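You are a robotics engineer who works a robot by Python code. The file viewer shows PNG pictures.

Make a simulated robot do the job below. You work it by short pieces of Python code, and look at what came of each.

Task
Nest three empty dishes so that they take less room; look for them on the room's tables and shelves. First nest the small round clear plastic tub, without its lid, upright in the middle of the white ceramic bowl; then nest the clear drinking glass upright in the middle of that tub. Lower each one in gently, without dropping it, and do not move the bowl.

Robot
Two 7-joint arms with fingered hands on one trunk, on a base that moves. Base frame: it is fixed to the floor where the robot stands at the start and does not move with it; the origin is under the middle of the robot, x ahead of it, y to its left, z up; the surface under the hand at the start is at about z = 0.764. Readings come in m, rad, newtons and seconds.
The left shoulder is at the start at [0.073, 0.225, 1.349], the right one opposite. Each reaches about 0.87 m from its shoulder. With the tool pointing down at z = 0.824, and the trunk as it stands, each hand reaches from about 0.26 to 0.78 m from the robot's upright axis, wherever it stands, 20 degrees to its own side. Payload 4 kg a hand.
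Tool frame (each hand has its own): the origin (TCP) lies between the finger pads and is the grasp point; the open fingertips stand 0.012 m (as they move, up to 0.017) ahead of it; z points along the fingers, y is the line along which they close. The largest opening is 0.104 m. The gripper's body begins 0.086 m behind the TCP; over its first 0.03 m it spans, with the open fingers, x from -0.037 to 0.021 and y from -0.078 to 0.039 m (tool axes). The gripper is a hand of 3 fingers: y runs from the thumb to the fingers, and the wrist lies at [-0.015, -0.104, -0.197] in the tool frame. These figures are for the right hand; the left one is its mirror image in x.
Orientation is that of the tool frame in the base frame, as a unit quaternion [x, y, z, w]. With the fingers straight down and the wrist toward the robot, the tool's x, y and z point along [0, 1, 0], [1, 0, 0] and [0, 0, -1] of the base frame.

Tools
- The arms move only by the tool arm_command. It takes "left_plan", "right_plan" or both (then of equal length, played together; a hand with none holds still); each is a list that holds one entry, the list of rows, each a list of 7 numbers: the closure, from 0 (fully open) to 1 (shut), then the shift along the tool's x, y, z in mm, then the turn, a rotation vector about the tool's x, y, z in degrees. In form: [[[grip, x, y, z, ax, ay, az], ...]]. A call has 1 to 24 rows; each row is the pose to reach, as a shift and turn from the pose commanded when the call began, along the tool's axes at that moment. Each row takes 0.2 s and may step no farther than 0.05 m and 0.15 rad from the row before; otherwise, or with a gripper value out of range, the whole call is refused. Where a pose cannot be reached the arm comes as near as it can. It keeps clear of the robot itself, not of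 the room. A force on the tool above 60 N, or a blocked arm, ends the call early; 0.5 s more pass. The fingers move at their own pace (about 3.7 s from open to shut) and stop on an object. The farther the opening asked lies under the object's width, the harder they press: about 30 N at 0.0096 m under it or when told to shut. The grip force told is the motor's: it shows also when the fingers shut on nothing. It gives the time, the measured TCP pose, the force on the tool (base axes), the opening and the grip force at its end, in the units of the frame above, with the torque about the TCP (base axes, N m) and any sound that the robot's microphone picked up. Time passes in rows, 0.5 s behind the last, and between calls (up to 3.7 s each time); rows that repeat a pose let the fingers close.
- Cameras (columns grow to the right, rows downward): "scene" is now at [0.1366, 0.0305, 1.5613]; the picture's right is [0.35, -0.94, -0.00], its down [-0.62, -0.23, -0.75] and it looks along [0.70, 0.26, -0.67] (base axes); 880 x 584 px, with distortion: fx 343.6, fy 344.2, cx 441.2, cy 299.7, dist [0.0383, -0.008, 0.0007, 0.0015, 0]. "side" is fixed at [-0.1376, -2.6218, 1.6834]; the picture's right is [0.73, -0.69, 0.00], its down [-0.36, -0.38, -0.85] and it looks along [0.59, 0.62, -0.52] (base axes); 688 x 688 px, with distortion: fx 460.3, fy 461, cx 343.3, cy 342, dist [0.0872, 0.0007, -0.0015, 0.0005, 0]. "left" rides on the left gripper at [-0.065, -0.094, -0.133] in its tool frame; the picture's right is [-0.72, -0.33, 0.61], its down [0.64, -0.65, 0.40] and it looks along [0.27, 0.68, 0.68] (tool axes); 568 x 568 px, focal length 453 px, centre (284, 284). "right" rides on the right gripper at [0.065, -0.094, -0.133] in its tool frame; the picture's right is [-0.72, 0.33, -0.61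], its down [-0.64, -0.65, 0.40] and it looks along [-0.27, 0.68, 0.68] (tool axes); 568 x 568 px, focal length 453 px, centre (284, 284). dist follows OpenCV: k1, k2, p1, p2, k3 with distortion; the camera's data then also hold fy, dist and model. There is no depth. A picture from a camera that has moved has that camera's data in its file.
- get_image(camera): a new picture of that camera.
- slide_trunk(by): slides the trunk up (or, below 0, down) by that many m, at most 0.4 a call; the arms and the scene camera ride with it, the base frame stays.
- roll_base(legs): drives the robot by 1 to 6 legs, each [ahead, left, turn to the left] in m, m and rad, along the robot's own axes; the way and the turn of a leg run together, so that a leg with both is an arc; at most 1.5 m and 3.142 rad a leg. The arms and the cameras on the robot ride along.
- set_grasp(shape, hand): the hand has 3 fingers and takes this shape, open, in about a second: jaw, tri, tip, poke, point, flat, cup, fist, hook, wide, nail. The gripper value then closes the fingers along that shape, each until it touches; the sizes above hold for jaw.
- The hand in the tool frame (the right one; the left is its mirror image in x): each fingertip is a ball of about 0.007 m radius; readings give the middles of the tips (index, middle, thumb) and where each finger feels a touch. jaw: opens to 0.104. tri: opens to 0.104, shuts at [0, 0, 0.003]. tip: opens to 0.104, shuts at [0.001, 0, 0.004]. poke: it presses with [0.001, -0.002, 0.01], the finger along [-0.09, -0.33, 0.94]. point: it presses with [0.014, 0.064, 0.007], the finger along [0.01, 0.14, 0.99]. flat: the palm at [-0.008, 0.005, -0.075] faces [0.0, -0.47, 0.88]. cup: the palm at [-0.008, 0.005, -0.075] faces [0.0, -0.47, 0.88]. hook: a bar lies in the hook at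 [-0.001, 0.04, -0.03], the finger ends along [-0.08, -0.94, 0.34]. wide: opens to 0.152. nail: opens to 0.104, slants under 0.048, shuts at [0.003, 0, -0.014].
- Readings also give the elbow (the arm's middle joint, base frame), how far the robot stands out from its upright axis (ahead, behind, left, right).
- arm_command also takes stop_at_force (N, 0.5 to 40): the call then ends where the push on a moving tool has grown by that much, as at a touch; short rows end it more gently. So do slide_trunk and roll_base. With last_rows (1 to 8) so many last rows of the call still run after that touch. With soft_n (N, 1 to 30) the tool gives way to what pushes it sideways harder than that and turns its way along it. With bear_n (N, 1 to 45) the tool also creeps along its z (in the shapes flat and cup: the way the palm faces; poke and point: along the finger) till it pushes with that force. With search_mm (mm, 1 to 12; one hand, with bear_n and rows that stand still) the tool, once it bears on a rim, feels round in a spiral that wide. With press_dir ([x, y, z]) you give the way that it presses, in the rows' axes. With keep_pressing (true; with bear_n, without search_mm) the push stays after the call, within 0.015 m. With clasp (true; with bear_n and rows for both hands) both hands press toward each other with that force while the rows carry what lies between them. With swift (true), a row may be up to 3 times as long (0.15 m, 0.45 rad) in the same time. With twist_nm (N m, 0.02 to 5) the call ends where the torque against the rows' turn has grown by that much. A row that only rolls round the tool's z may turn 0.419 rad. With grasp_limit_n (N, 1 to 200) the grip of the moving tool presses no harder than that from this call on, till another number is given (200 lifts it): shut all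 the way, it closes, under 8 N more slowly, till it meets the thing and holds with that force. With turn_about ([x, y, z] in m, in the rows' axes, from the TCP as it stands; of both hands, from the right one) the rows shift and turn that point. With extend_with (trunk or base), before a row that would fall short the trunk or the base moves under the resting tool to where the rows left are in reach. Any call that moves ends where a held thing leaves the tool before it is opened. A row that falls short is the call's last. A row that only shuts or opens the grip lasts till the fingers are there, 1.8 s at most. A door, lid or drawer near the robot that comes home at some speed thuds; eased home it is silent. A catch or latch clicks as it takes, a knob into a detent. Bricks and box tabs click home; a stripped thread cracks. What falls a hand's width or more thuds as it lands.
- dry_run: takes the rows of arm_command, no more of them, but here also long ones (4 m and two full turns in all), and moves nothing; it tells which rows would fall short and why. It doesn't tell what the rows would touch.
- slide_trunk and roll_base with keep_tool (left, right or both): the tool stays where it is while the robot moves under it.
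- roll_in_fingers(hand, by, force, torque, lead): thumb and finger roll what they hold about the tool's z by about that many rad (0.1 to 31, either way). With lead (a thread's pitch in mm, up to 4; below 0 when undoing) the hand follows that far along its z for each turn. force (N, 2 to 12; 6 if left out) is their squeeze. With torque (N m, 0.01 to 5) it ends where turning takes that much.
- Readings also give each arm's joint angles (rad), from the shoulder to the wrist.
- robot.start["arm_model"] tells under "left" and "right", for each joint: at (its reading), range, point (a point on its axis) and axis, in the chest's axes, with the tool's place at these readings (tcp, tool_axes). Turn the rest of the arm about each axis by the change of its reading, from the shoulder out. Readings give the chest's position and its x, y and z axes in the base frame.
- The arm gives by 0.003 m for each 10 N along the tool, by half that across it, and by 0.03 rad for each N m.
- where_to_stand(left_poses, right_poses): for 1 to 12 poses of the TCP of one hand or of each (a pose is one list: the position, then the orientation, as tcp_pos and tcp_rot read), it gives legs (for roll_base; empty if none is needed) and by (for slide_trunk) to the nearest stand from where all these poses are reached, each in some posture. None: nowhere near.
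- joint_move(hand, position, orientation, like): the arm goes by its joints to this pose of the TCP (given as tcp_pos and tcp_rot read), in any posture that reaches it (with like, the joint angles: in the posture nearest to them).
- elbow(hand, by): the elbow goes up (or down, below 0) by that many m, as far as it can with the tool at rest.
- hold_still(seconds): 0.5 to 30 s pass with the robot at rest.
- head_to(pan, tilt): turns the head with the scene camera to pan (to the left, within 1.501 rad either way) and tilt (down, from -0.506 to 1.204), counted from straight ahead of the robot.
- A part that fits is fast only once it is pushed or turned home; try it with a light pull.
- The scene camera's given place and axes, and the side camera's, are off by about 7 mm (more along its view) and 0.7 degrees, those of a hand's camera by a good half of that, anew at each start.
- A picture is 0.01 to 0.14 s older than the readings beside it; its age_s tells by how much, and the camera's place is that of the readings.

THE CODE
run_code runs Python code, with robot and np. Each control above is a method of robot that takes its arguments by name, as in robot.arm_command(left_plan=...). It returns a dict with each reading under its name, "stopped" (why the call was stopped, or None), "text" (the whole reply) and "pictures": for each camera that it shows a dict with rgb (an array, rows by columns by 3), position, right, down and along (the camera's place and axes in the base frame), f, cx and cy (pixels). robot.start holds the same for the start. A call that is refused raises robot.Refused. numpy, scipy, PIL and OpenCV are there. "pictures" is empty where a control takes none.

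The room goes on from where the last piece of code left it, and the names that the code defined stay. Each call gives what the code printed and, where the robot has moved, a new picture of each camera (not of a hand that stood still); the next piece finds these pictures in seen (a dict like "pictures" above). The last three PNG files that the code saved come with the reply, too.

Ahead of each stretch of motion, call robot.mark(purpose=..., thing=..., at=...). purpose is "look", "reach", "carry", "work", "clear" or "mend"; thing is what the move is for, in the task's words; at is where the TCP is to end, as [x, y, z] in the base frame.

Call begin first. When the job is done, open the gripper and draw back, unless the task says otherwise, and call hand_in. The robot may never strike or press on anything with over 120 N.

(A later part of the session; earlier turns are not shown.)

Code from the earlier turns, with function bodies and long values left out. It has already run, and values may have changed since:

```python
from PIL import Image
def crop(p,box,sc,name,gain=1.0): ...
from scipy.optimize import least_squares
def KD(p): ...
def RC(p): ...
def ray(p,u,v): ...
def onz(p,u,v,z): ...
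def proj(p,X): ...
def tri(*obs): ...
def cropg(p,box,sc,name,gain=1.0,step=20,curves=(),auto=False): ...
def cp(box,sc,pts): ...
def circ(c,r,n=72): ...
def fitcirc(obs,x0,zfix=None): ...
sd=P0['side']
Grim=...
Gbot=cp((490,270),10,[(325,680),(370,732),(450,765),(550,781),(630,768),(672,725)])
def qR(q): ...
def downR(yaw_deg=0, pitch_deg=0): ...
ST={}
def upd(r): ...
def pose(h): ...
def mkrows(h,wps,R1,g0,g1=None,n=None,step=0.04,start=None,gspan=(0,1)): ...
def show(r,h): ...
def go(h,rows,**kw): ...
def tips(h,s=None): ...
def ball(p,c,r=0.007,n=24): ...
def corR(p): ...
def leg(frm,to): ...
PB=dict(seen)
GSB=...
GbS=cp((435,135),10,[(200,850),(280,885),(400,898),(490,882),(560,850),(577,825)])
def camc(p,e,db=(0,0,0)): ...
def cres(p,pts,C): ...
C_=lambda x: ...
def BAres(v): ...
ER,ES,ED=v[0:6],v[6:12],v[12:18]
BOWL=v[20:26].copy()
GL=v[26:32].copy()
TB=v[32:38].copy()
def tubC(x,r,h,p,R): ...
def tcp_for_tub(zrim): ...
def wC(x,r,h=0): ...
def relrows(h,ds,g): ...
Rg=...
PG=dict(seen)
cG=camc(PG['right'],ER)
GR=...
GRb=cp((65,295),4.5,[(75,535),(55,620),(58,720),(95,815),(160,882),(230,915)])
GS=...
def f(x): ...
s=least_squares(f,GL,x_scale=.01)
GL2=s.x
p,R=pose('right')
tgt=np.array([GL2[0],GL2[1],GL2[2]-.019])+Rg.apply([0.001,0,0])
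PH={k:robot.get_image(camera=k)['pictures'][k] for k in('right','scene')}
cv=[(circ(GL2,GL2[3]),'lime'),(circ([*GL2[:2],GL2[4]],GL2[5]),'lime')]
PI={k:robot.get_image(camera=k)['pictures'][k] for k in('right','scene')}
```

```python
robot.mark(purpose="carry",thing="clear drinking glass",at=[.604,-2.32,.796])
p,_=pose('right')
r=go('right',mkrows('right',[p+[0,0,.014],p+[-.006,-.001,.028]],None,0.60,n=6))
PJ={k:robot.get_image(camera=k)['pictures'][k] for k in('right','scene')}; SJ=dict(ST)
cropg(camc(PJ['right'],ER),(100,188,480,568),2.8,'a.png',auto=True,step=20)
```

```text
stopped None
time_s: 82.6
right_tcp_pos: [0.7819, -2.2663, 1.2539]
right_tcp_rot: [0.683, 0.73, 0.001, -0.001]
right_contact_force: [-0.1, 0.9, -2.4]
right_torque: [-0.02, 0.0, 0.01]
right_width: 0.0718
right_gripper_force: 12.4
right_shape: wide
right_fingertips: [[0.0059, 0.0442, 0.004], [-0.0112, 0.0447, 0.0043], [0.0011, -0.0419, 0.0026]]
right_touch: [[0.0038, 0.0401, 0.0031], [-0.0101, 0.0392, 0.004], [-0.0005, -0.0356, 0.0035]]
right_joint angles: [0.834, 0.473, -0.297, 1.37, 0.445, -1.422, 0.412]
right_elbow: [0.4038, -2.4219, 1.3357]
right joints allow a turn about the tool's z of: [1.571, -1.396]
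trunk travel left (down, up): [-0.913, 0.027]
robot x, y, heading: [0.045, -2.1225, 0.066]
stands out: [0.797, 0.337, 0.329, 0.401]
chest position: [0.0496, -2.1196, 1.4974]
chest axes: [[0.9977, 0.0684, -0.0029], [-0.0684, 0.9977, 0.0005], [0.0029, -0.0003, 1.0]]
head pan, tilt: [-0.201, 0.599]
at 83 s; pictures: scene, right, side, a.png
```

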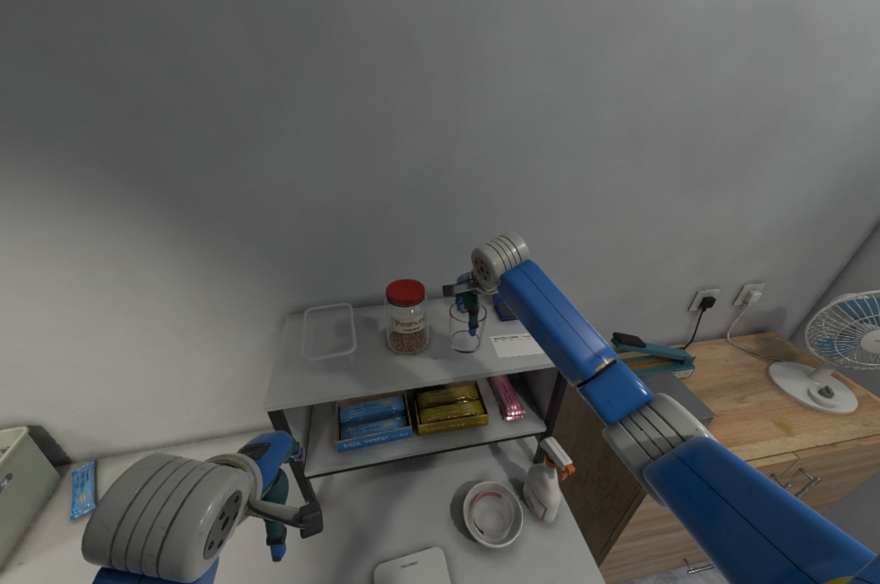

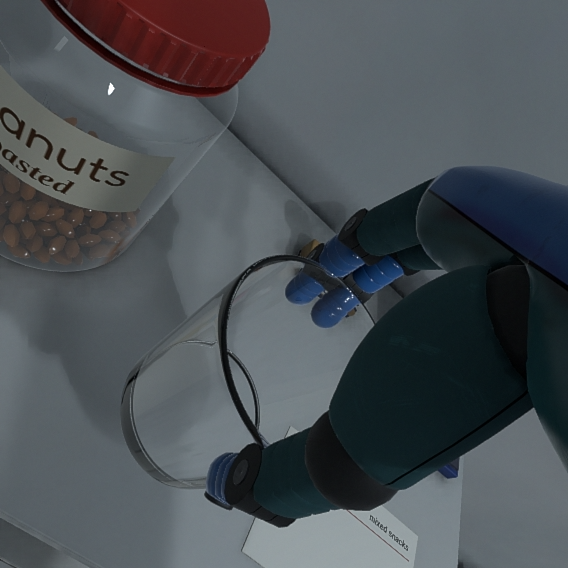

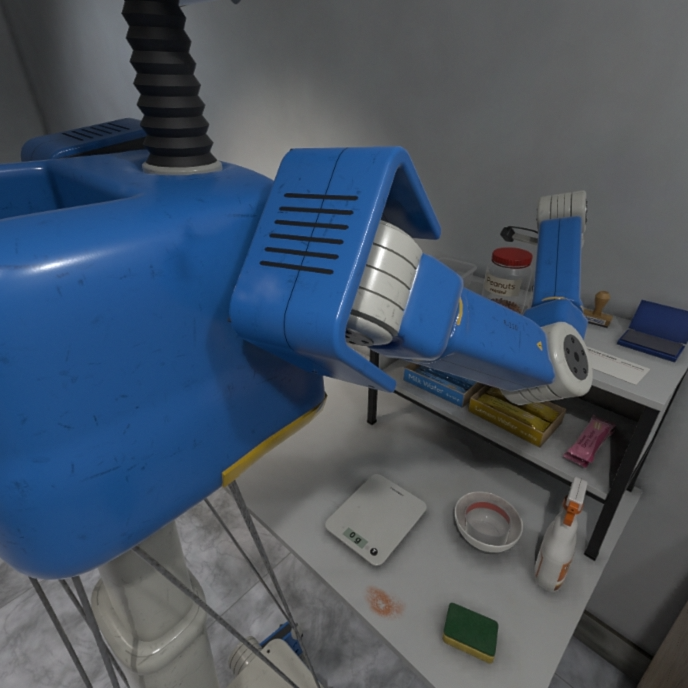

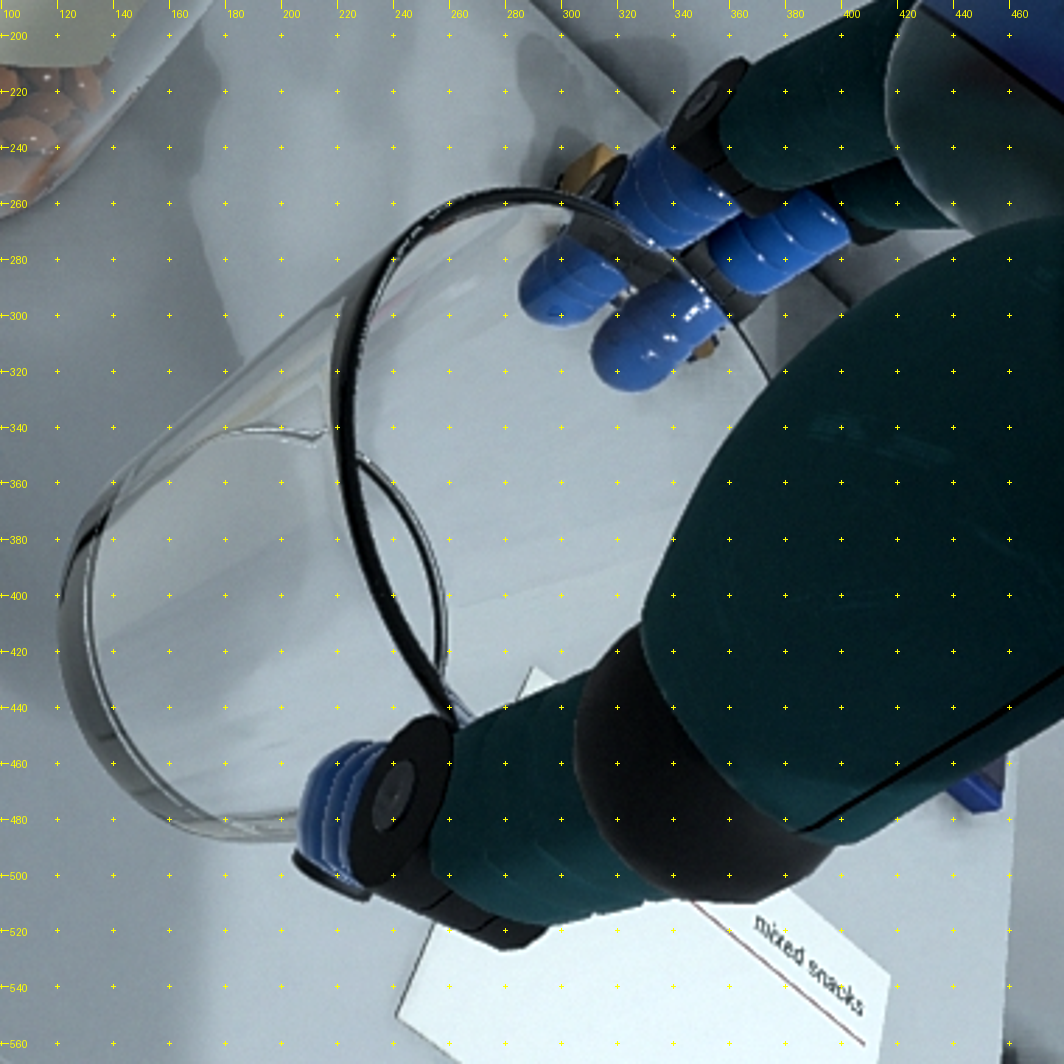

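```python
rows=mkrows('right',[[.70,-2.29,1.26],[.635,-2.31,1.247],[.603,-2.319,1.193]],Rg,0.60,step=0.026)
d=robot.dry_run(right_plan=[rows])['text']; print(d)
if d.startswith('every row'):
    r=go('right',rows)
    if not r['stopped']:
        r=upd(robot.slide_trunk(by=-0.33)); show(r,'right')
PK={k:robot.get_image(camera=k)['pictures'][k] for k in('right','scene')}; SK=dict(ST)
cv=[(circ([.604,-2.3203,BOWL[2]],BOWL[3]),'lime'),(circ([.6035,-2.320,.7705],TB[3]),'cyan')]
cropg(camc(PK['right'],ER),(0,208,400,568),2.8,'a.png',auto=True,step=20,curves=cv)
cropg(camc(PK['scene'],ES),(450,370,560,480),9,'b.png',auto=True,step=10,curves=cv)
```

```text
every row is in reach
right fingertips at the last pose, as now bent (base frame): [[0.646, -2.31, 1.187], [0.648, -2.327, 1.187], [0.561, -2.321, 1.188]]
stopped None
time_s: 85.7
right_tcp_pos: [0.6027, -2.3186, 1.1934]
right_tcp_rot: [0.681, 0.732, 0.001, -0.001]
right_contact_force: [-1.3, -0.4, -2.0]
right_torque: [0.0, 0.02, -0.01]
right_width: 0.0724
right_gripper_force: 11.4
right_shape: wide
right_fingertips: [[0.0061, 0.0444, 0.0052], [-0.0112, 0.0447, 0.0043], [0.0011, -0.0419, 0.0026]]
right_touch: [[0.0052, 0.0407, 0.0046], [-0.0101, 0.0388, 0.0038], [-0.0004, -0.0363, 0.0038]]
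right_joint angles: [0.272, 0.63, -0.22, 2.08, 0.436, -1.525, 0.529]
right_elbow: [0.2588, -2.5096, 1.2564]
right joints allow a turn about the tool's z of: [0.873, -3.665]
trunk travel left (down, up): [-0.913, 0.027]
robot x, y, heading: [0.045, -2.1225, 0.066]
stands out: [0.614, 0.337, 0.328, 0.481]
chest position: [0.0494, -2.1199, 1.4977]
chest axes: [[0.9977, 0.0683, -0.0023], [-0.0683, 0.9977, 0.0009], [0.0023, -0.0007, 1.0]]
head pan, tilt: [-0.201, 0.599]
stopped None
time_s: 90.3
right_tcp_pos: [0.6008, -2.3185, 0.8632]
right_tcp_rot: [0.681, 0.732, 0.001, -0.001]
right_contact_force: [0.2, -0.1, -2.5]
right_torque: [-0.02, -0.02, -0.04]
right_width: 0.0724
right_gripper_force: 11.5
right_shape: wide
right_fingertips: [[0.0071, 0.0434, 0.0041], [-0.0094, 0.0446, 0.0035], [0.0, -0.0426, 0.0028]]
right_touch: [[0.0049, 0.0414, 0.0038], [-0.0102, 0.0398, 0.0027], [-0.0001, -0.0358, 0.0018]]
right_joint angles: [0.276, 0.628, -0.222, 2.079, 0.436, -1.525, 0.529]
right_elbow: [0.2568, -2.5089, 0.9228]
trunk travel left (down, up): [-0.583, 0.357]
robot x, y, heading: [0.045, -2.1225, 0.066]
stands out: [0.614, 0.337, 0.329, 0.48]
chest position: [0.0469, -2.1206, 1.1678]
chest axes: [[0.9977, 0.0684, -0.002], [-0.0684, 0.9977, 0.0008], [0.0021, -0.0007, 1.0]]
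head pan, tilt: [-0.201, 0.599]
at 90 s; pictures: scene, right, left, side, a.png, b.png
```

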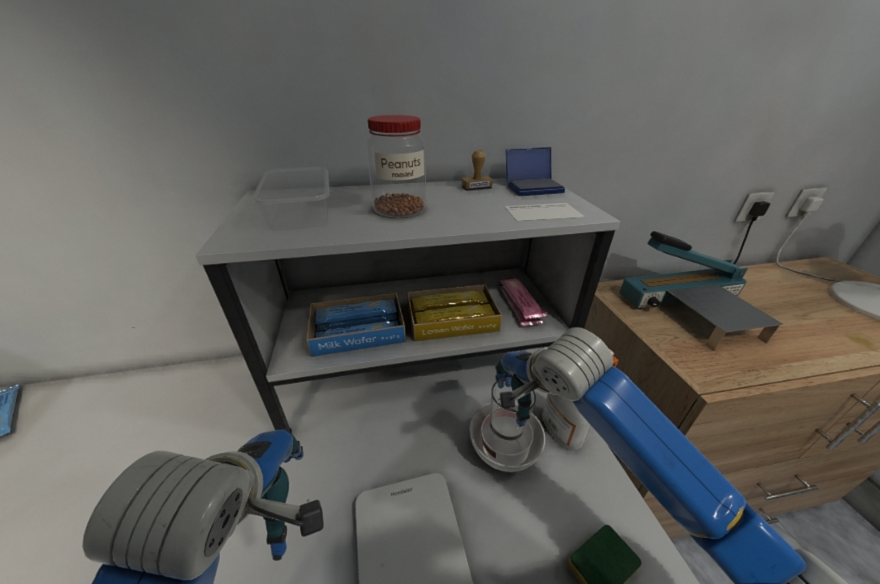

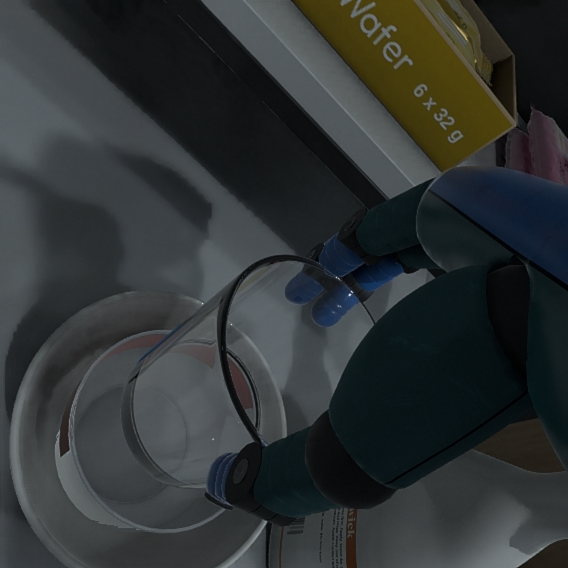

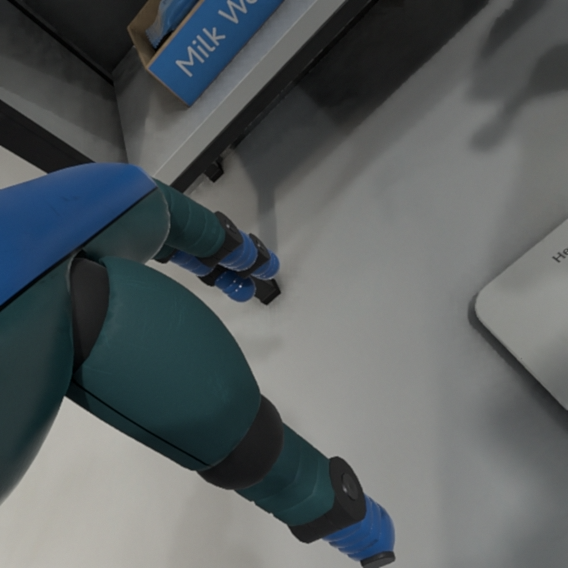

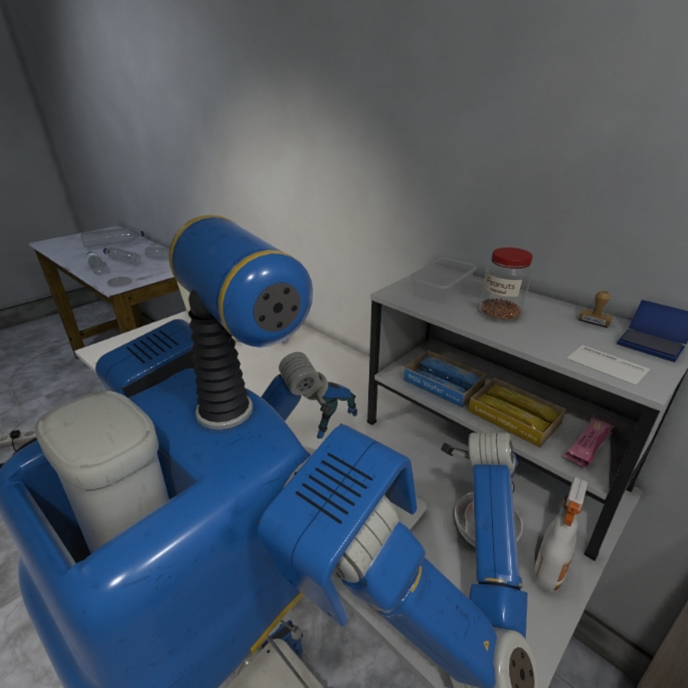

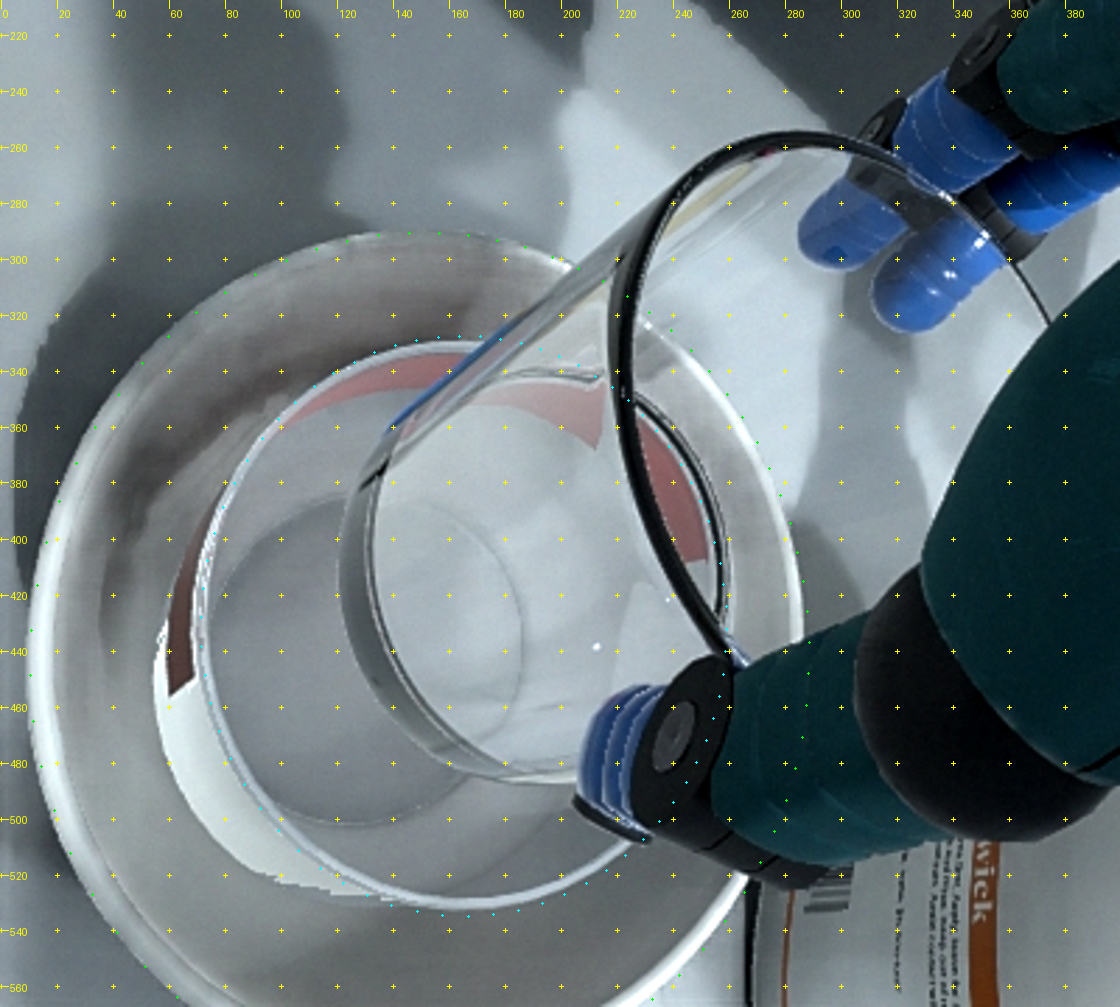

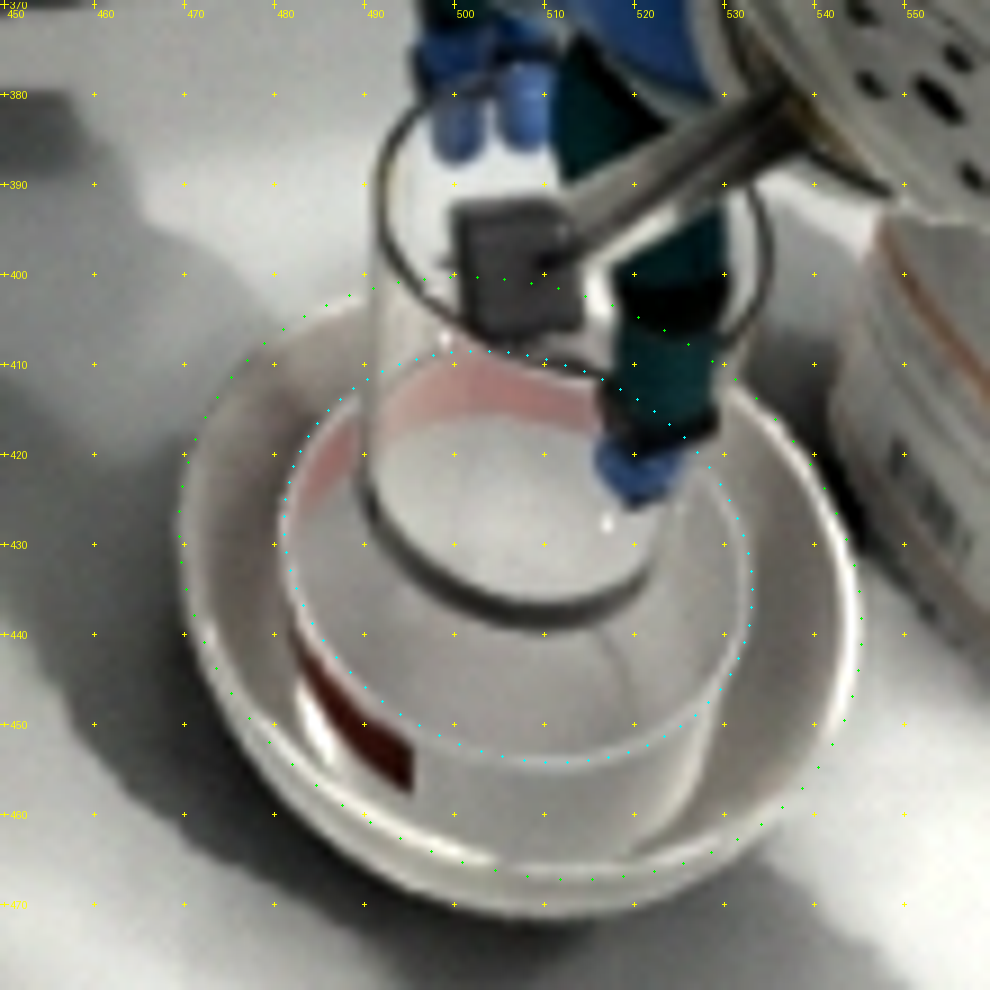

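```python
cK=camc(PK['right'],ER)
TK=cp((0,208),2.8,[(460,339),(390,347),(320,379),(260,437),(215,515),(196,600),(201,700),(235,785),(290,850),(370,896),(460,911),(540,901),(600,875),(630,853)])
TKb=cp((0,208),2.8,[(154,690),(165,765),(198,828),(245,872)])
BK=cp((0,208),2.8,[(430,230),(510,240),(575,265),(340,241),(240,285),(150,362),(85,455),(42,570),(32,690),(55,810),(105,915),(190,1000),(690,350),(760,460),(798,570),(803,630),(745,885),(700,950),(660,985)])
GK=cp((0,208),2.8,[(795,129),(860,141),(930,182),(1000,246),(1050,318),(730,143),(680,181),(640,240),(616,320),(614,410),(632,490),(665,575),(712,648)])
GKb=cp((0,208),2.8,[(352,505),(339,570),(342,630),(365,692),(405,742),(455,772)])
sb=least_squares(lambda x:cres(cK,BK,circ(x,BOWL[3],360)),[.6,-2.32,.767],x_scale=.01)
st=least_squares(lambda x:np.r_[cres(cK,TK,wC(x,TB[3])),cres(cK,TKb,wC(x,.0478,-.0462))],[.60,-2.319,.77,0,0],x_scale=.01)
st2=least_squares(lambda x:np.r_[cres(cK,TK,wC(x,x[5])),cres(cK,TKb,wC(x,x[5]-.0037,-.0462)),(x[2]-.7705)*2000],[.60,-2.319,.77,0,0,.051],x_scale=.01)
H=GL2[2]-GL2[4]
sg=least_squares(lambda x:np.r_[cres(cK,GK,wC(x,GL2[3])),cres(cK,GKb,wC(x,GL2[5],-H))],[.60,-2.319,.88,0,0],x_scale=.01)
print('bowl',sb.x,'\ntub',st.x,np.degrees(st.x[3:]),wC(st.x,.04,-.0462).mean(0),'\ntub z fixed',st2.x,np.degrees(st2.x[3:5]),wC(st2.x,.04,-.0462).mean(0),'\nglass',sg.x,np.degrees(sg.x[3:]),wC(sg.x,.04,-H).mean(0))
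cS=camc(PK['scene'],ES)
print('scene glass base',fitcirc([(cS,cp((450,370),9,[(362,500),(385,555),(440,603),(510,629),(570,629),(625,610),(652,575)]))],[.6,-2.32,.79,.036],.791))
print('scene tub rim',fitcirc([(cS,cp((450,370),9,[(283,540),(300,620),(370,700),(470,752),(560,765),(650,745),(720,690),(750,600),(735,515),(300,450),(345,398)]))],[.6,-2.32,.77,.05],.7705))
```

```text
bowl [ 0.6047 -2.3202  0.766 ] 
tub [ 0.6032 -2.3192  0.7698 -0.0488  0.0172] [-2.7988  0.986 ] [ 0.6024 -2.3215  0.7236] 
tub z fixed [ 0.6029 -2.319   0.7705 -0.0487  0.0175  0.0513] [-2.7891  1.0035] [ 0.6021 -2.3213  0.7244] 
glass [ 0.6036 -2.3198  0.8816  0.016  -0.0013] [ 0.9174 -0.0736] [ 0.6037 -2.3184  0.7912]
scene glass base (array([ 0.6024, -2.3167,  0.791 ,  0.0335]), np.float64(0.00027975942181910306))
scene tub rim (array([ 0.6028, -2.3191,  0.7705,  0.0515]), np.float64(0.0004434088395871631))
at 90 s; pictures: none, as the robot has not moved
```

```python
zs=[4,9,14,19,24,29,34,39,44,49,54,58,61,63.5,65.5,67,68.2,69.4,70.6,71.8,73,74.2]
p,R=pose('right'); rv=R.inv().apply([-2.5,0.6,0])
rows=relrows('right',[[-.0003*min(1,z/25),0,-z/1000] for z in zs],0.60)
for row,z in zip(rows,zs): row[4:]=list(map(float,rv*min(1,z/30)))
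r=go('right',rows,stop_at_force=2.3)
PL={k:robot.get_image(camera=k)['pictures'][k] for k in('right','scene')}; SL=dict(ST)
cropg(camc(PL['right'],ER),(20,208,420,568),2.8,'a.png',auto=True,step=20,curves=cv)
cropg(camc(PL['scene'],ES),(450,370,560,480),9,'b.png',auto=True,step=10,curves=cv)
```

```text
stopped stopped in row 19 (right hand): the force on the tool changed by as much as was asked; the commanded pose now lies on the row's line, as far along as the tool got
time_s: 94.5
right_tcp_pos: [0.6019, -2.318, 0.7968]
right_tcp_rot: [0.68, 0.733, -0.018, 0.012]
right_contact_force: [0.0, 0.6, -1.2]
right_torque: [-0.02, 0.01, 0.0]
right_width: 0.0724
right_gripper_force: 12.0
right_shape: wide
right_fingertips: [[0.0071, 0.0434, 0.0041], [-0.011, 0.0446, 0.0035], [0.002, -0.0419, 0.0028]]
right_touch: [[0.0045, 0.0395, 0.004], [-0.0101, 0.0391, 0.0028], [0.001, -0.0359, 0.0034]]
right_joint angles: [0.211, 0.597, -0.312, 1.977, 0.314, -1.384, 0.52]
right_elbow: [0.2404, -2.5019, 0.9112]
right joints allow a turn about the tool's z of: [1.571, -3.665]
trunk travel left (down, up): [-0.583, 0.357]
robot x, y, heading: [0.045, -2.1225, 0.066]
stands out: [0.615, 0.337, 0.33, 0.472]
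chest position: [0.0469, -2.1204, 1.1678]
chest axes: [[0.9977, 0.0684, -0.0021], [-0.0684, 0.9977, 0.0007], [0.0021, -0.0005, 1.0]]
head pan, tilt: [-0.201, 0.599]
stopped in row 19 (right hand): the force on the tool changed by as much as was asked; the commanded pose now lies on the row's line, as far along as the tool got
at 95 s; pictures: scene, right, side, a.png, b.png
```

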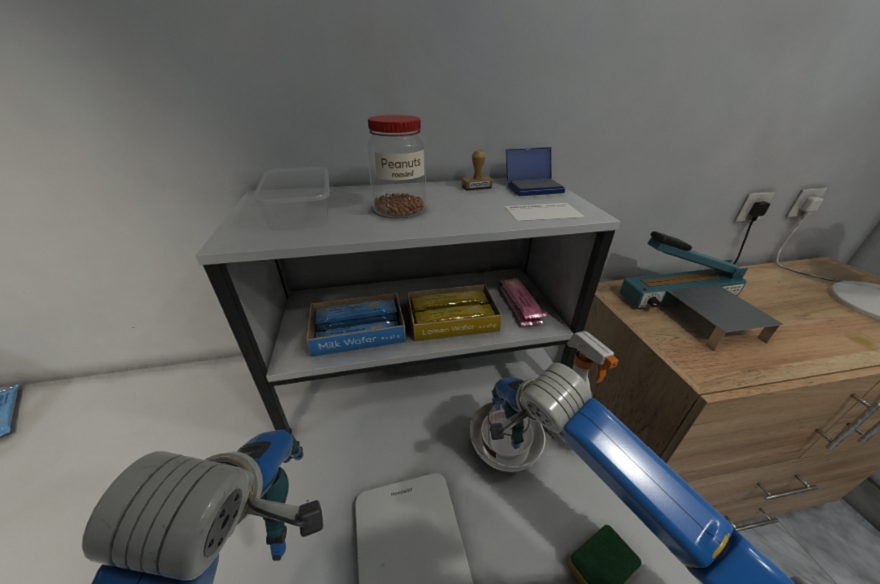

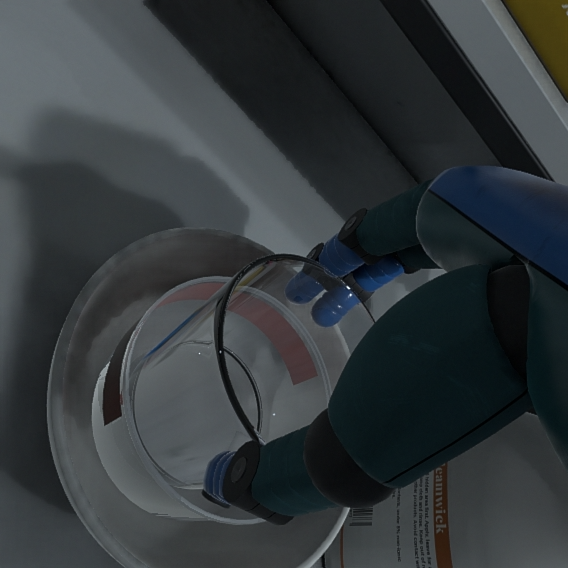

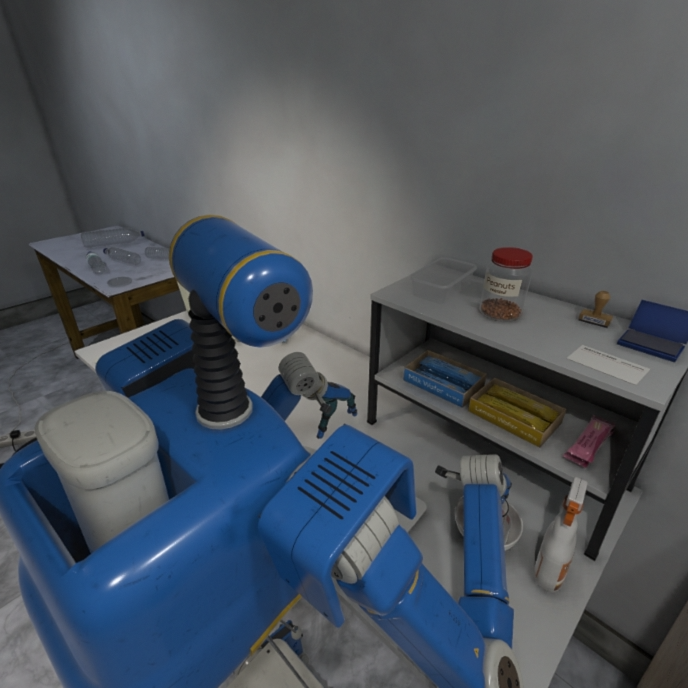

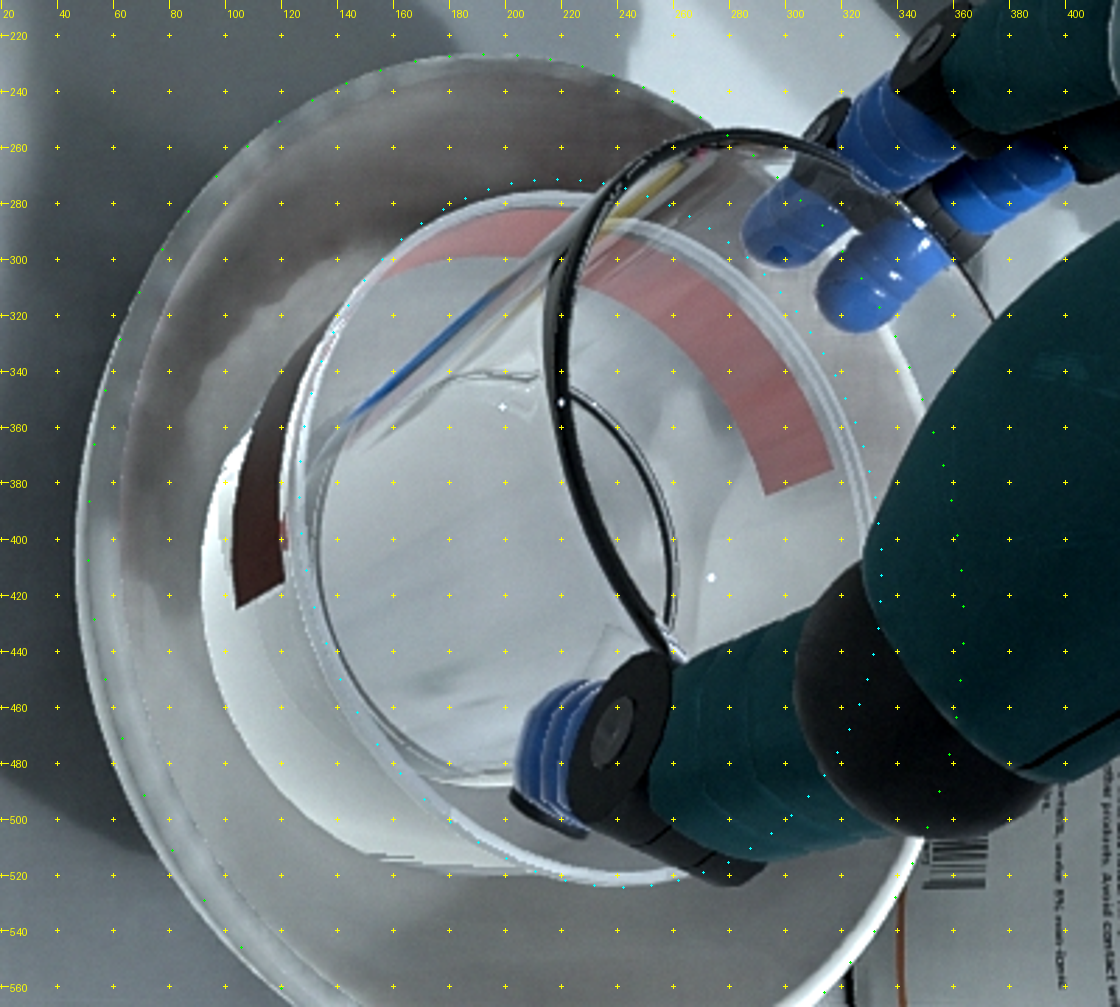

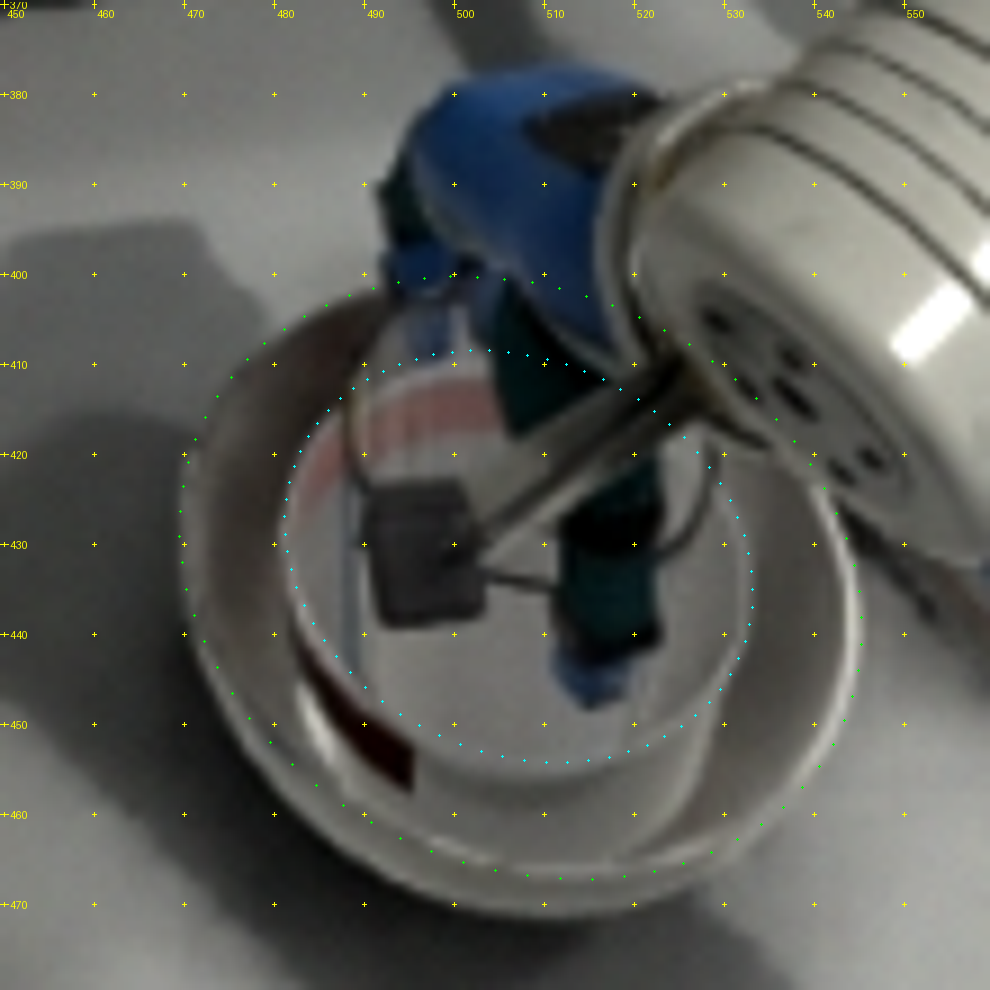

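```python
robot.mark(purpose="clear",thing="clear drinking glass",at=[.48,-2.385,.905])
r=go('right',[[g,0,0,0.7,0,0,0] for g in (.58,.54,.50,.47,.43,.38,.33,.31)])
if not r['stopped'] and 'right_touch' not in r['text']:
    p,R=pose('right')
    rows=mkrows('right',[p+[0,.001,.03],p+[-.002,.001,.06],[.56,-2.34,.895],[.48,-2.385,.905]],Rg,0.31,step=0.02)
    d=robot.dry_run(right_plan=[rows])['text']; print(d)
    if d.startswith('every row'): r=go('right',rows)
PM={k:robot.get_image(camera=k)['pictures'][k] for k in('right','scene','side')}
u,v_=proj(PM['right'],[.603,-2.32,.77])[0].astype(int); bx=(max(0,u-120),max(0,v_-120),max(0,u-120)+240,max(0,v_-120)+240); print(bx)
cropg(camc(PM['right'],ER),bx,4.5,'a.png',auto=True,step=20,curves=cv)
cropg(camc(PM['scene'],ES),(450,370,560,480),9,'b.png',auto=True,step=10,curves=cv)
cropg(camc(PM['side'],ED),(440,470,540,570),10,'c.png',auto=True,step=10,curves=[(circ(BOWL,BOWL[3]),'lime')])
```

```text
stopped None
time_s: 98.3
right_tcp_pos: [0.6029, -2.3181, 0.7958]
right_tcp_rot: [0.68, 0.733, -0.017, 0.013]
right_contact_force: [0.2, 0.7, -0.6]
right_mean force: [0.18, -0.04, 0.06]
right_torque: [0.01, 0.01, -0.02]
right_width: 0.0996
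right_gripper_force: 0.0
right_shape: wide
right_fingertips: [[0.0057, 0.0593, 0.0026], [-0.0108, 0.0593, 0.0027], [0.0004, -0.0602, 0.0008]]
right_joint angles: [0.213, 0.597, -0.312, 1.974, 0.316, -1.381, 0.52]
right_elbow: [0.2374, -2.5, 0.9096]
right joints allow a turn about the tool's z of: [1.571, -3.665]
trunk travel left (down, up): [-0.583, 0.357]
robot x, y, heading: [0.045, -2.1225, 0.066]
stands out: [0.62, 0.337, 0.33, 0.471]
chest position: [0.0466, -2.1204, 1.1678]
chest axes: [[0.9977, 0.0684, -0.0018], [-0.0684, 0.9977, 0.0006], [0.0018, -0.0005, 1.0]]
head pan, tilt: [-0.201, 0.599]
every row is in reach
right fingertips at the last pose, as now bent (base frame): [[0.538, -2.375, 0.902], [0.539, -2.392, 0.901], [0.419, -2.389, 0.904]]
stopped None
time_s: 101.7
right_tcp_pos: [0.4789, -2.3842, 0.9055]
right_tcp_rot: [0.682, 0.731, 0.0, 0.0]
right_contact_force: [0.1, 0.0, -0.4]
right_torque: [0.04, 0.04, 0.0]
right_width: 0.0996
right_gripper_force: 0.0
right_shape: wide
right_fingertips: [[0.0057, 0.0593, 0.0026], [-0.0108, 0.0593, 0.0027], [0.0004, -0.0602, 0.0008]]
right_joint angles: [-0.087, 0.75, 0.108, 2.489, 0.63, -1.628, 0.497]
right_elbow: [0.149, -2.5585, 0.9329]
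right joints allow a turn about the tool's z of: [0.175, -4.014]
trunk travel left (down, up): [-0.583, 0.357]
robot x, y, heading: [0.045, -2.1225, 0.066]
stands out: [0.498, 0.337, 0.329, 0.526]
chest position: [0.0467, -2.1196, 1.1666]
chest axes: [[0.9977, 0.0684, -0.0012], [-0.0684, 0.9977, 0.001], [0.0012, -0.0009, 1.0]]
head pan, tilt: [-0.201, 0.599]
(np.int64(49), np.int64(120), np.int64(289), np.int64(360))
at 102 s; pictures: scene, right, side, a.png, b.png, c.png
```

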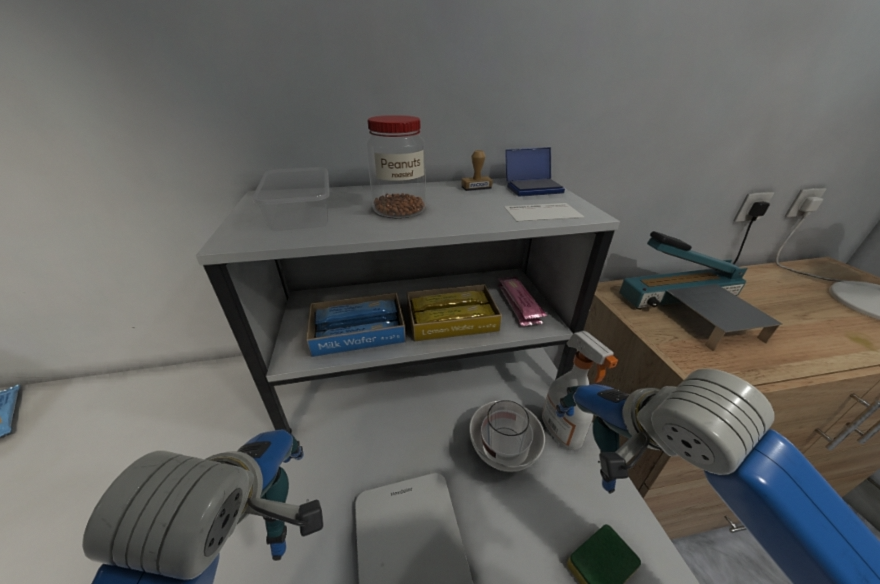

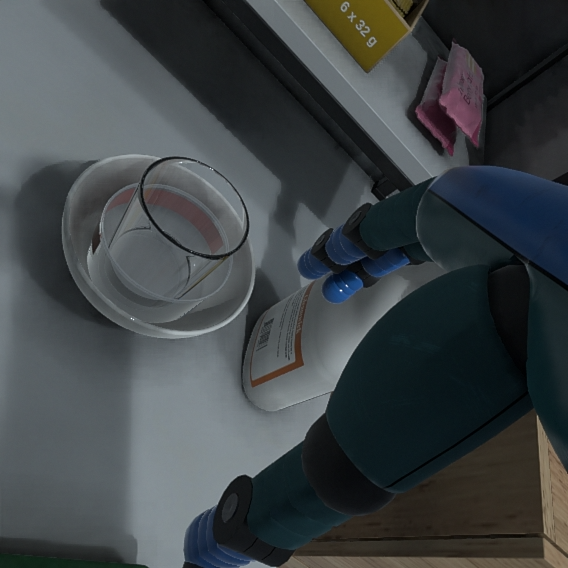

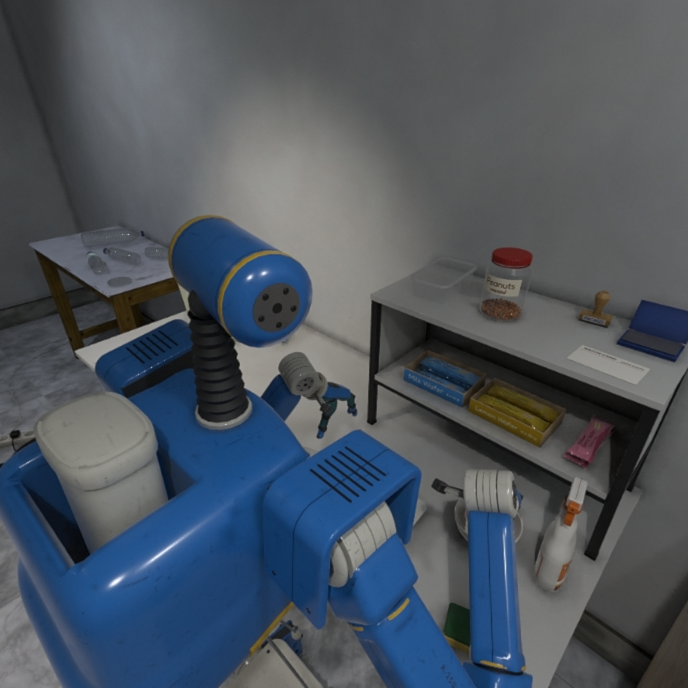

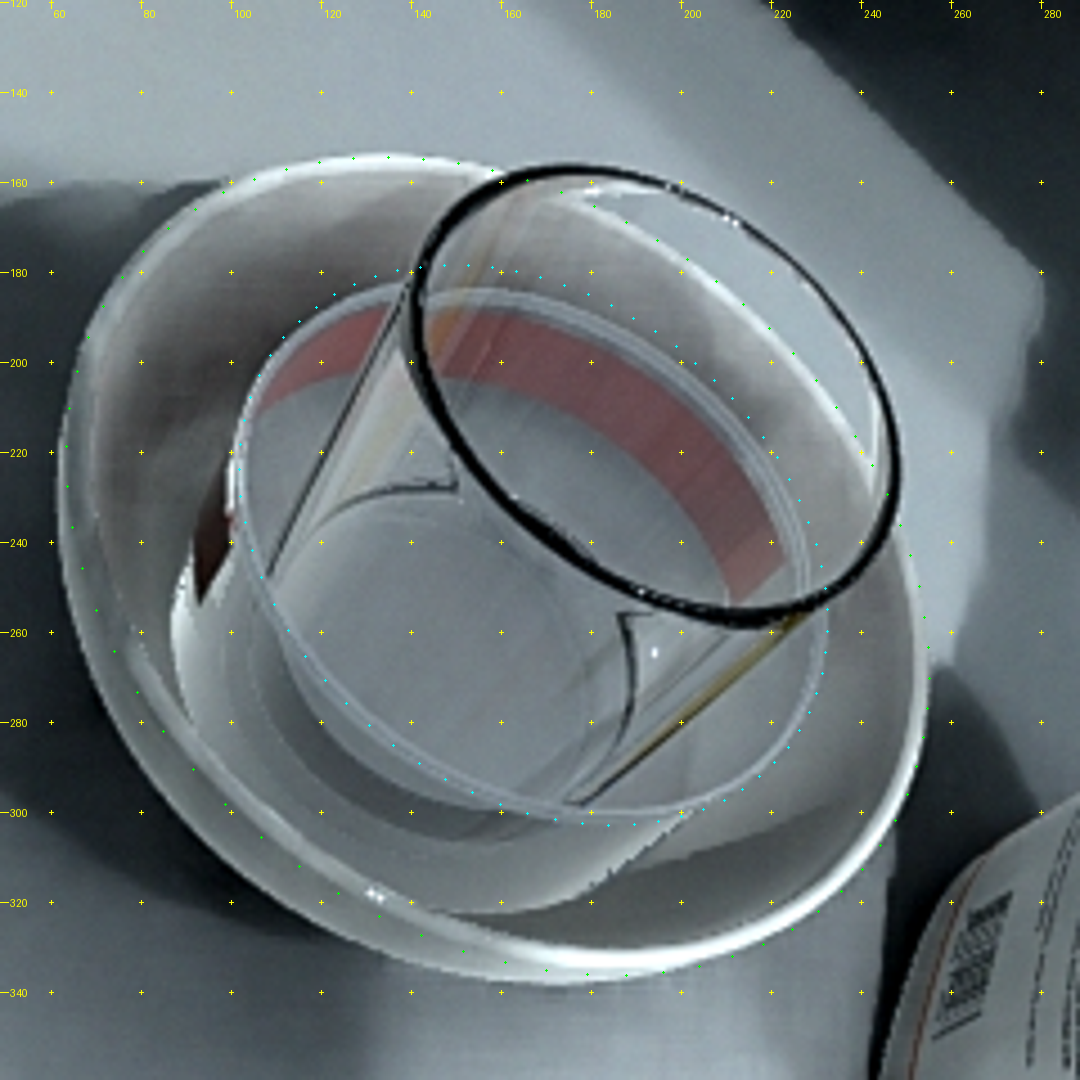

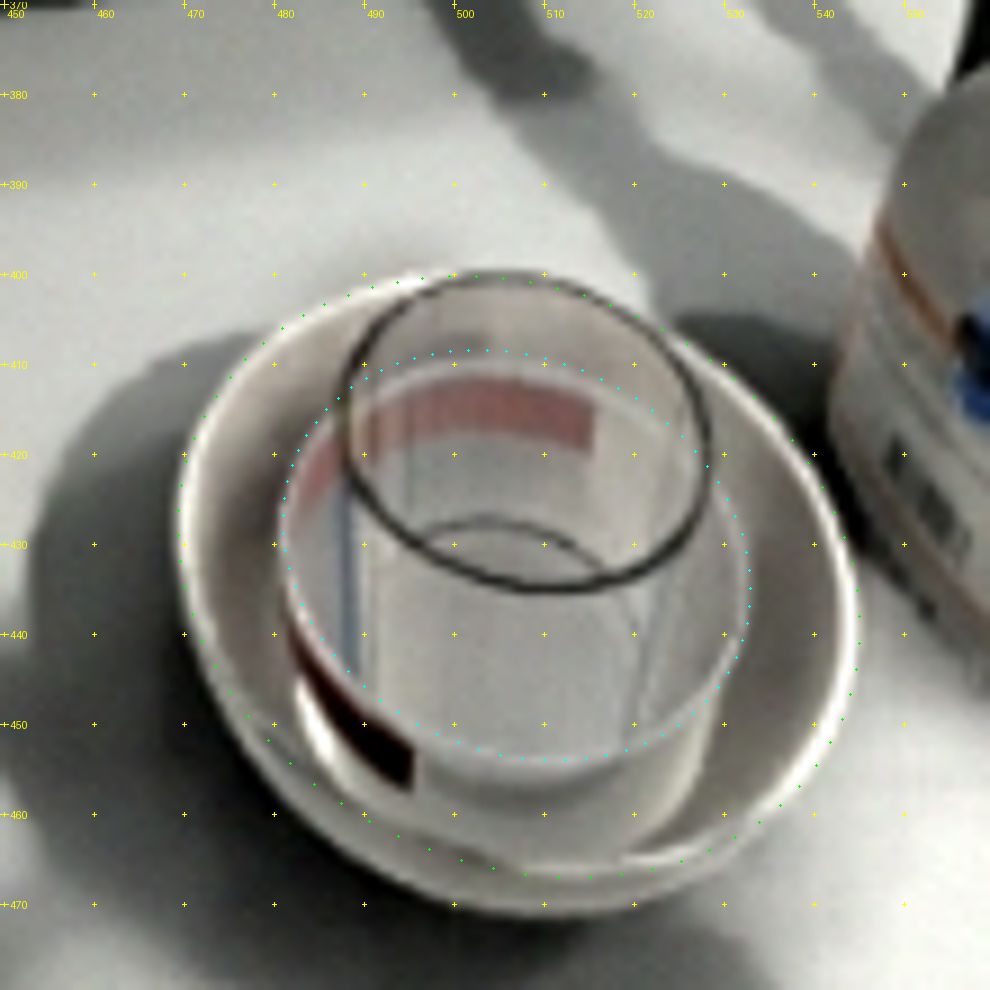

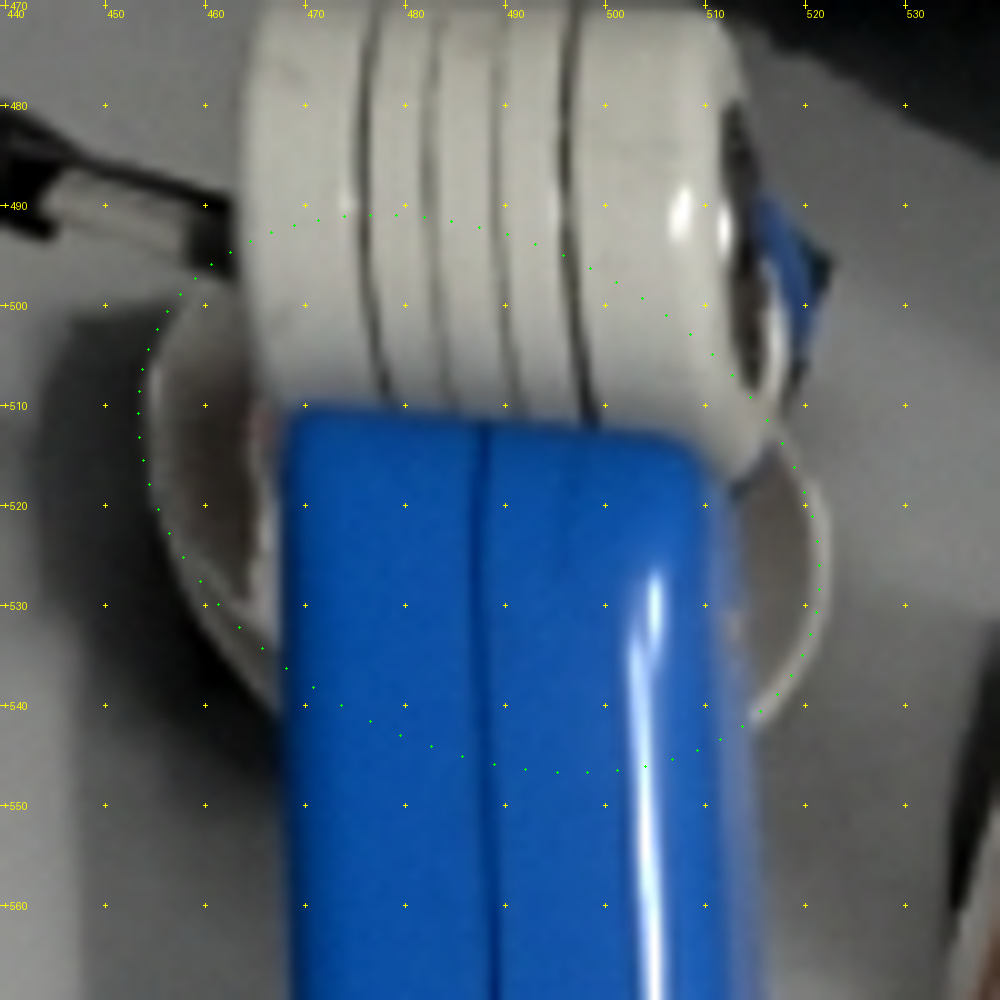

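```python
cM=camc(PM['right'],ER); o=(49,120)
BM=cp(o,4.5,[(380,152),(270,167),(180,213),(110,295),(76,400),(76,520),(110,640),(175,755),(270,848),(390,920),(520,966),(630,976),(750,950),(850,885),(912,790),(930,680),(915,570)])
TM=cp(o,4.5,[(390,281),(325,302),(270,353),(237,430),(236,520),(265,610),(325,700),(410,768),(510,810),(610,823),(710,808),(780,757),(820,685)])
GM=cp(o,4.5,[(570,163),(650,175),(740,213),(820,278),(875,355),(902,450),(890,535),(840,598),(750,629),(650,610),(560,565),(475,490),(425,400),(408,310),(432,225),(495,177)])
GMb=cp(o,4.5,[(252,660),(275,740),(335,800),(420,836),(490,842)])
for n,f,x0 in [('bowl',lambda x:cres(cM,BM,wC(x,BOWL[3])),.767),('tub',lambda x:cres(cM,TM,wC(x,TB[3])),.77),('glass',lambda x:np.r_[cres(cM,GM,wC(x,GL2[3])),cres(cM,GMb,wC(x,GL2[5],-H))],.815)]:
    s=least_squares(f,[.603,-2.32,x0,0,0],x_scale=.01); print(n,s.x[:3],np.degrees(s.x[3:]))
a=np.hstack([sd['rgb'][215:305,25:205],PM['side']['rgb'][215:305,25:205]])
Image.fromarray(np.clip(a*1.6,0,255).astype(np.uint8)).resize((1440,360),Image.BICUBIC).save('a.png')
```

```text
bowl [ 0.6039 -2.3203  0.7681] [ 0.7808 -0.5739]
tub [ 0.6033 -2.3198  0.7696] [-2.2415 -1.2565]
glass [ 0.6025 -2.3173  0.8146] [-2.4276 -0.5287]
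at 102 s; pictures: a.png
```

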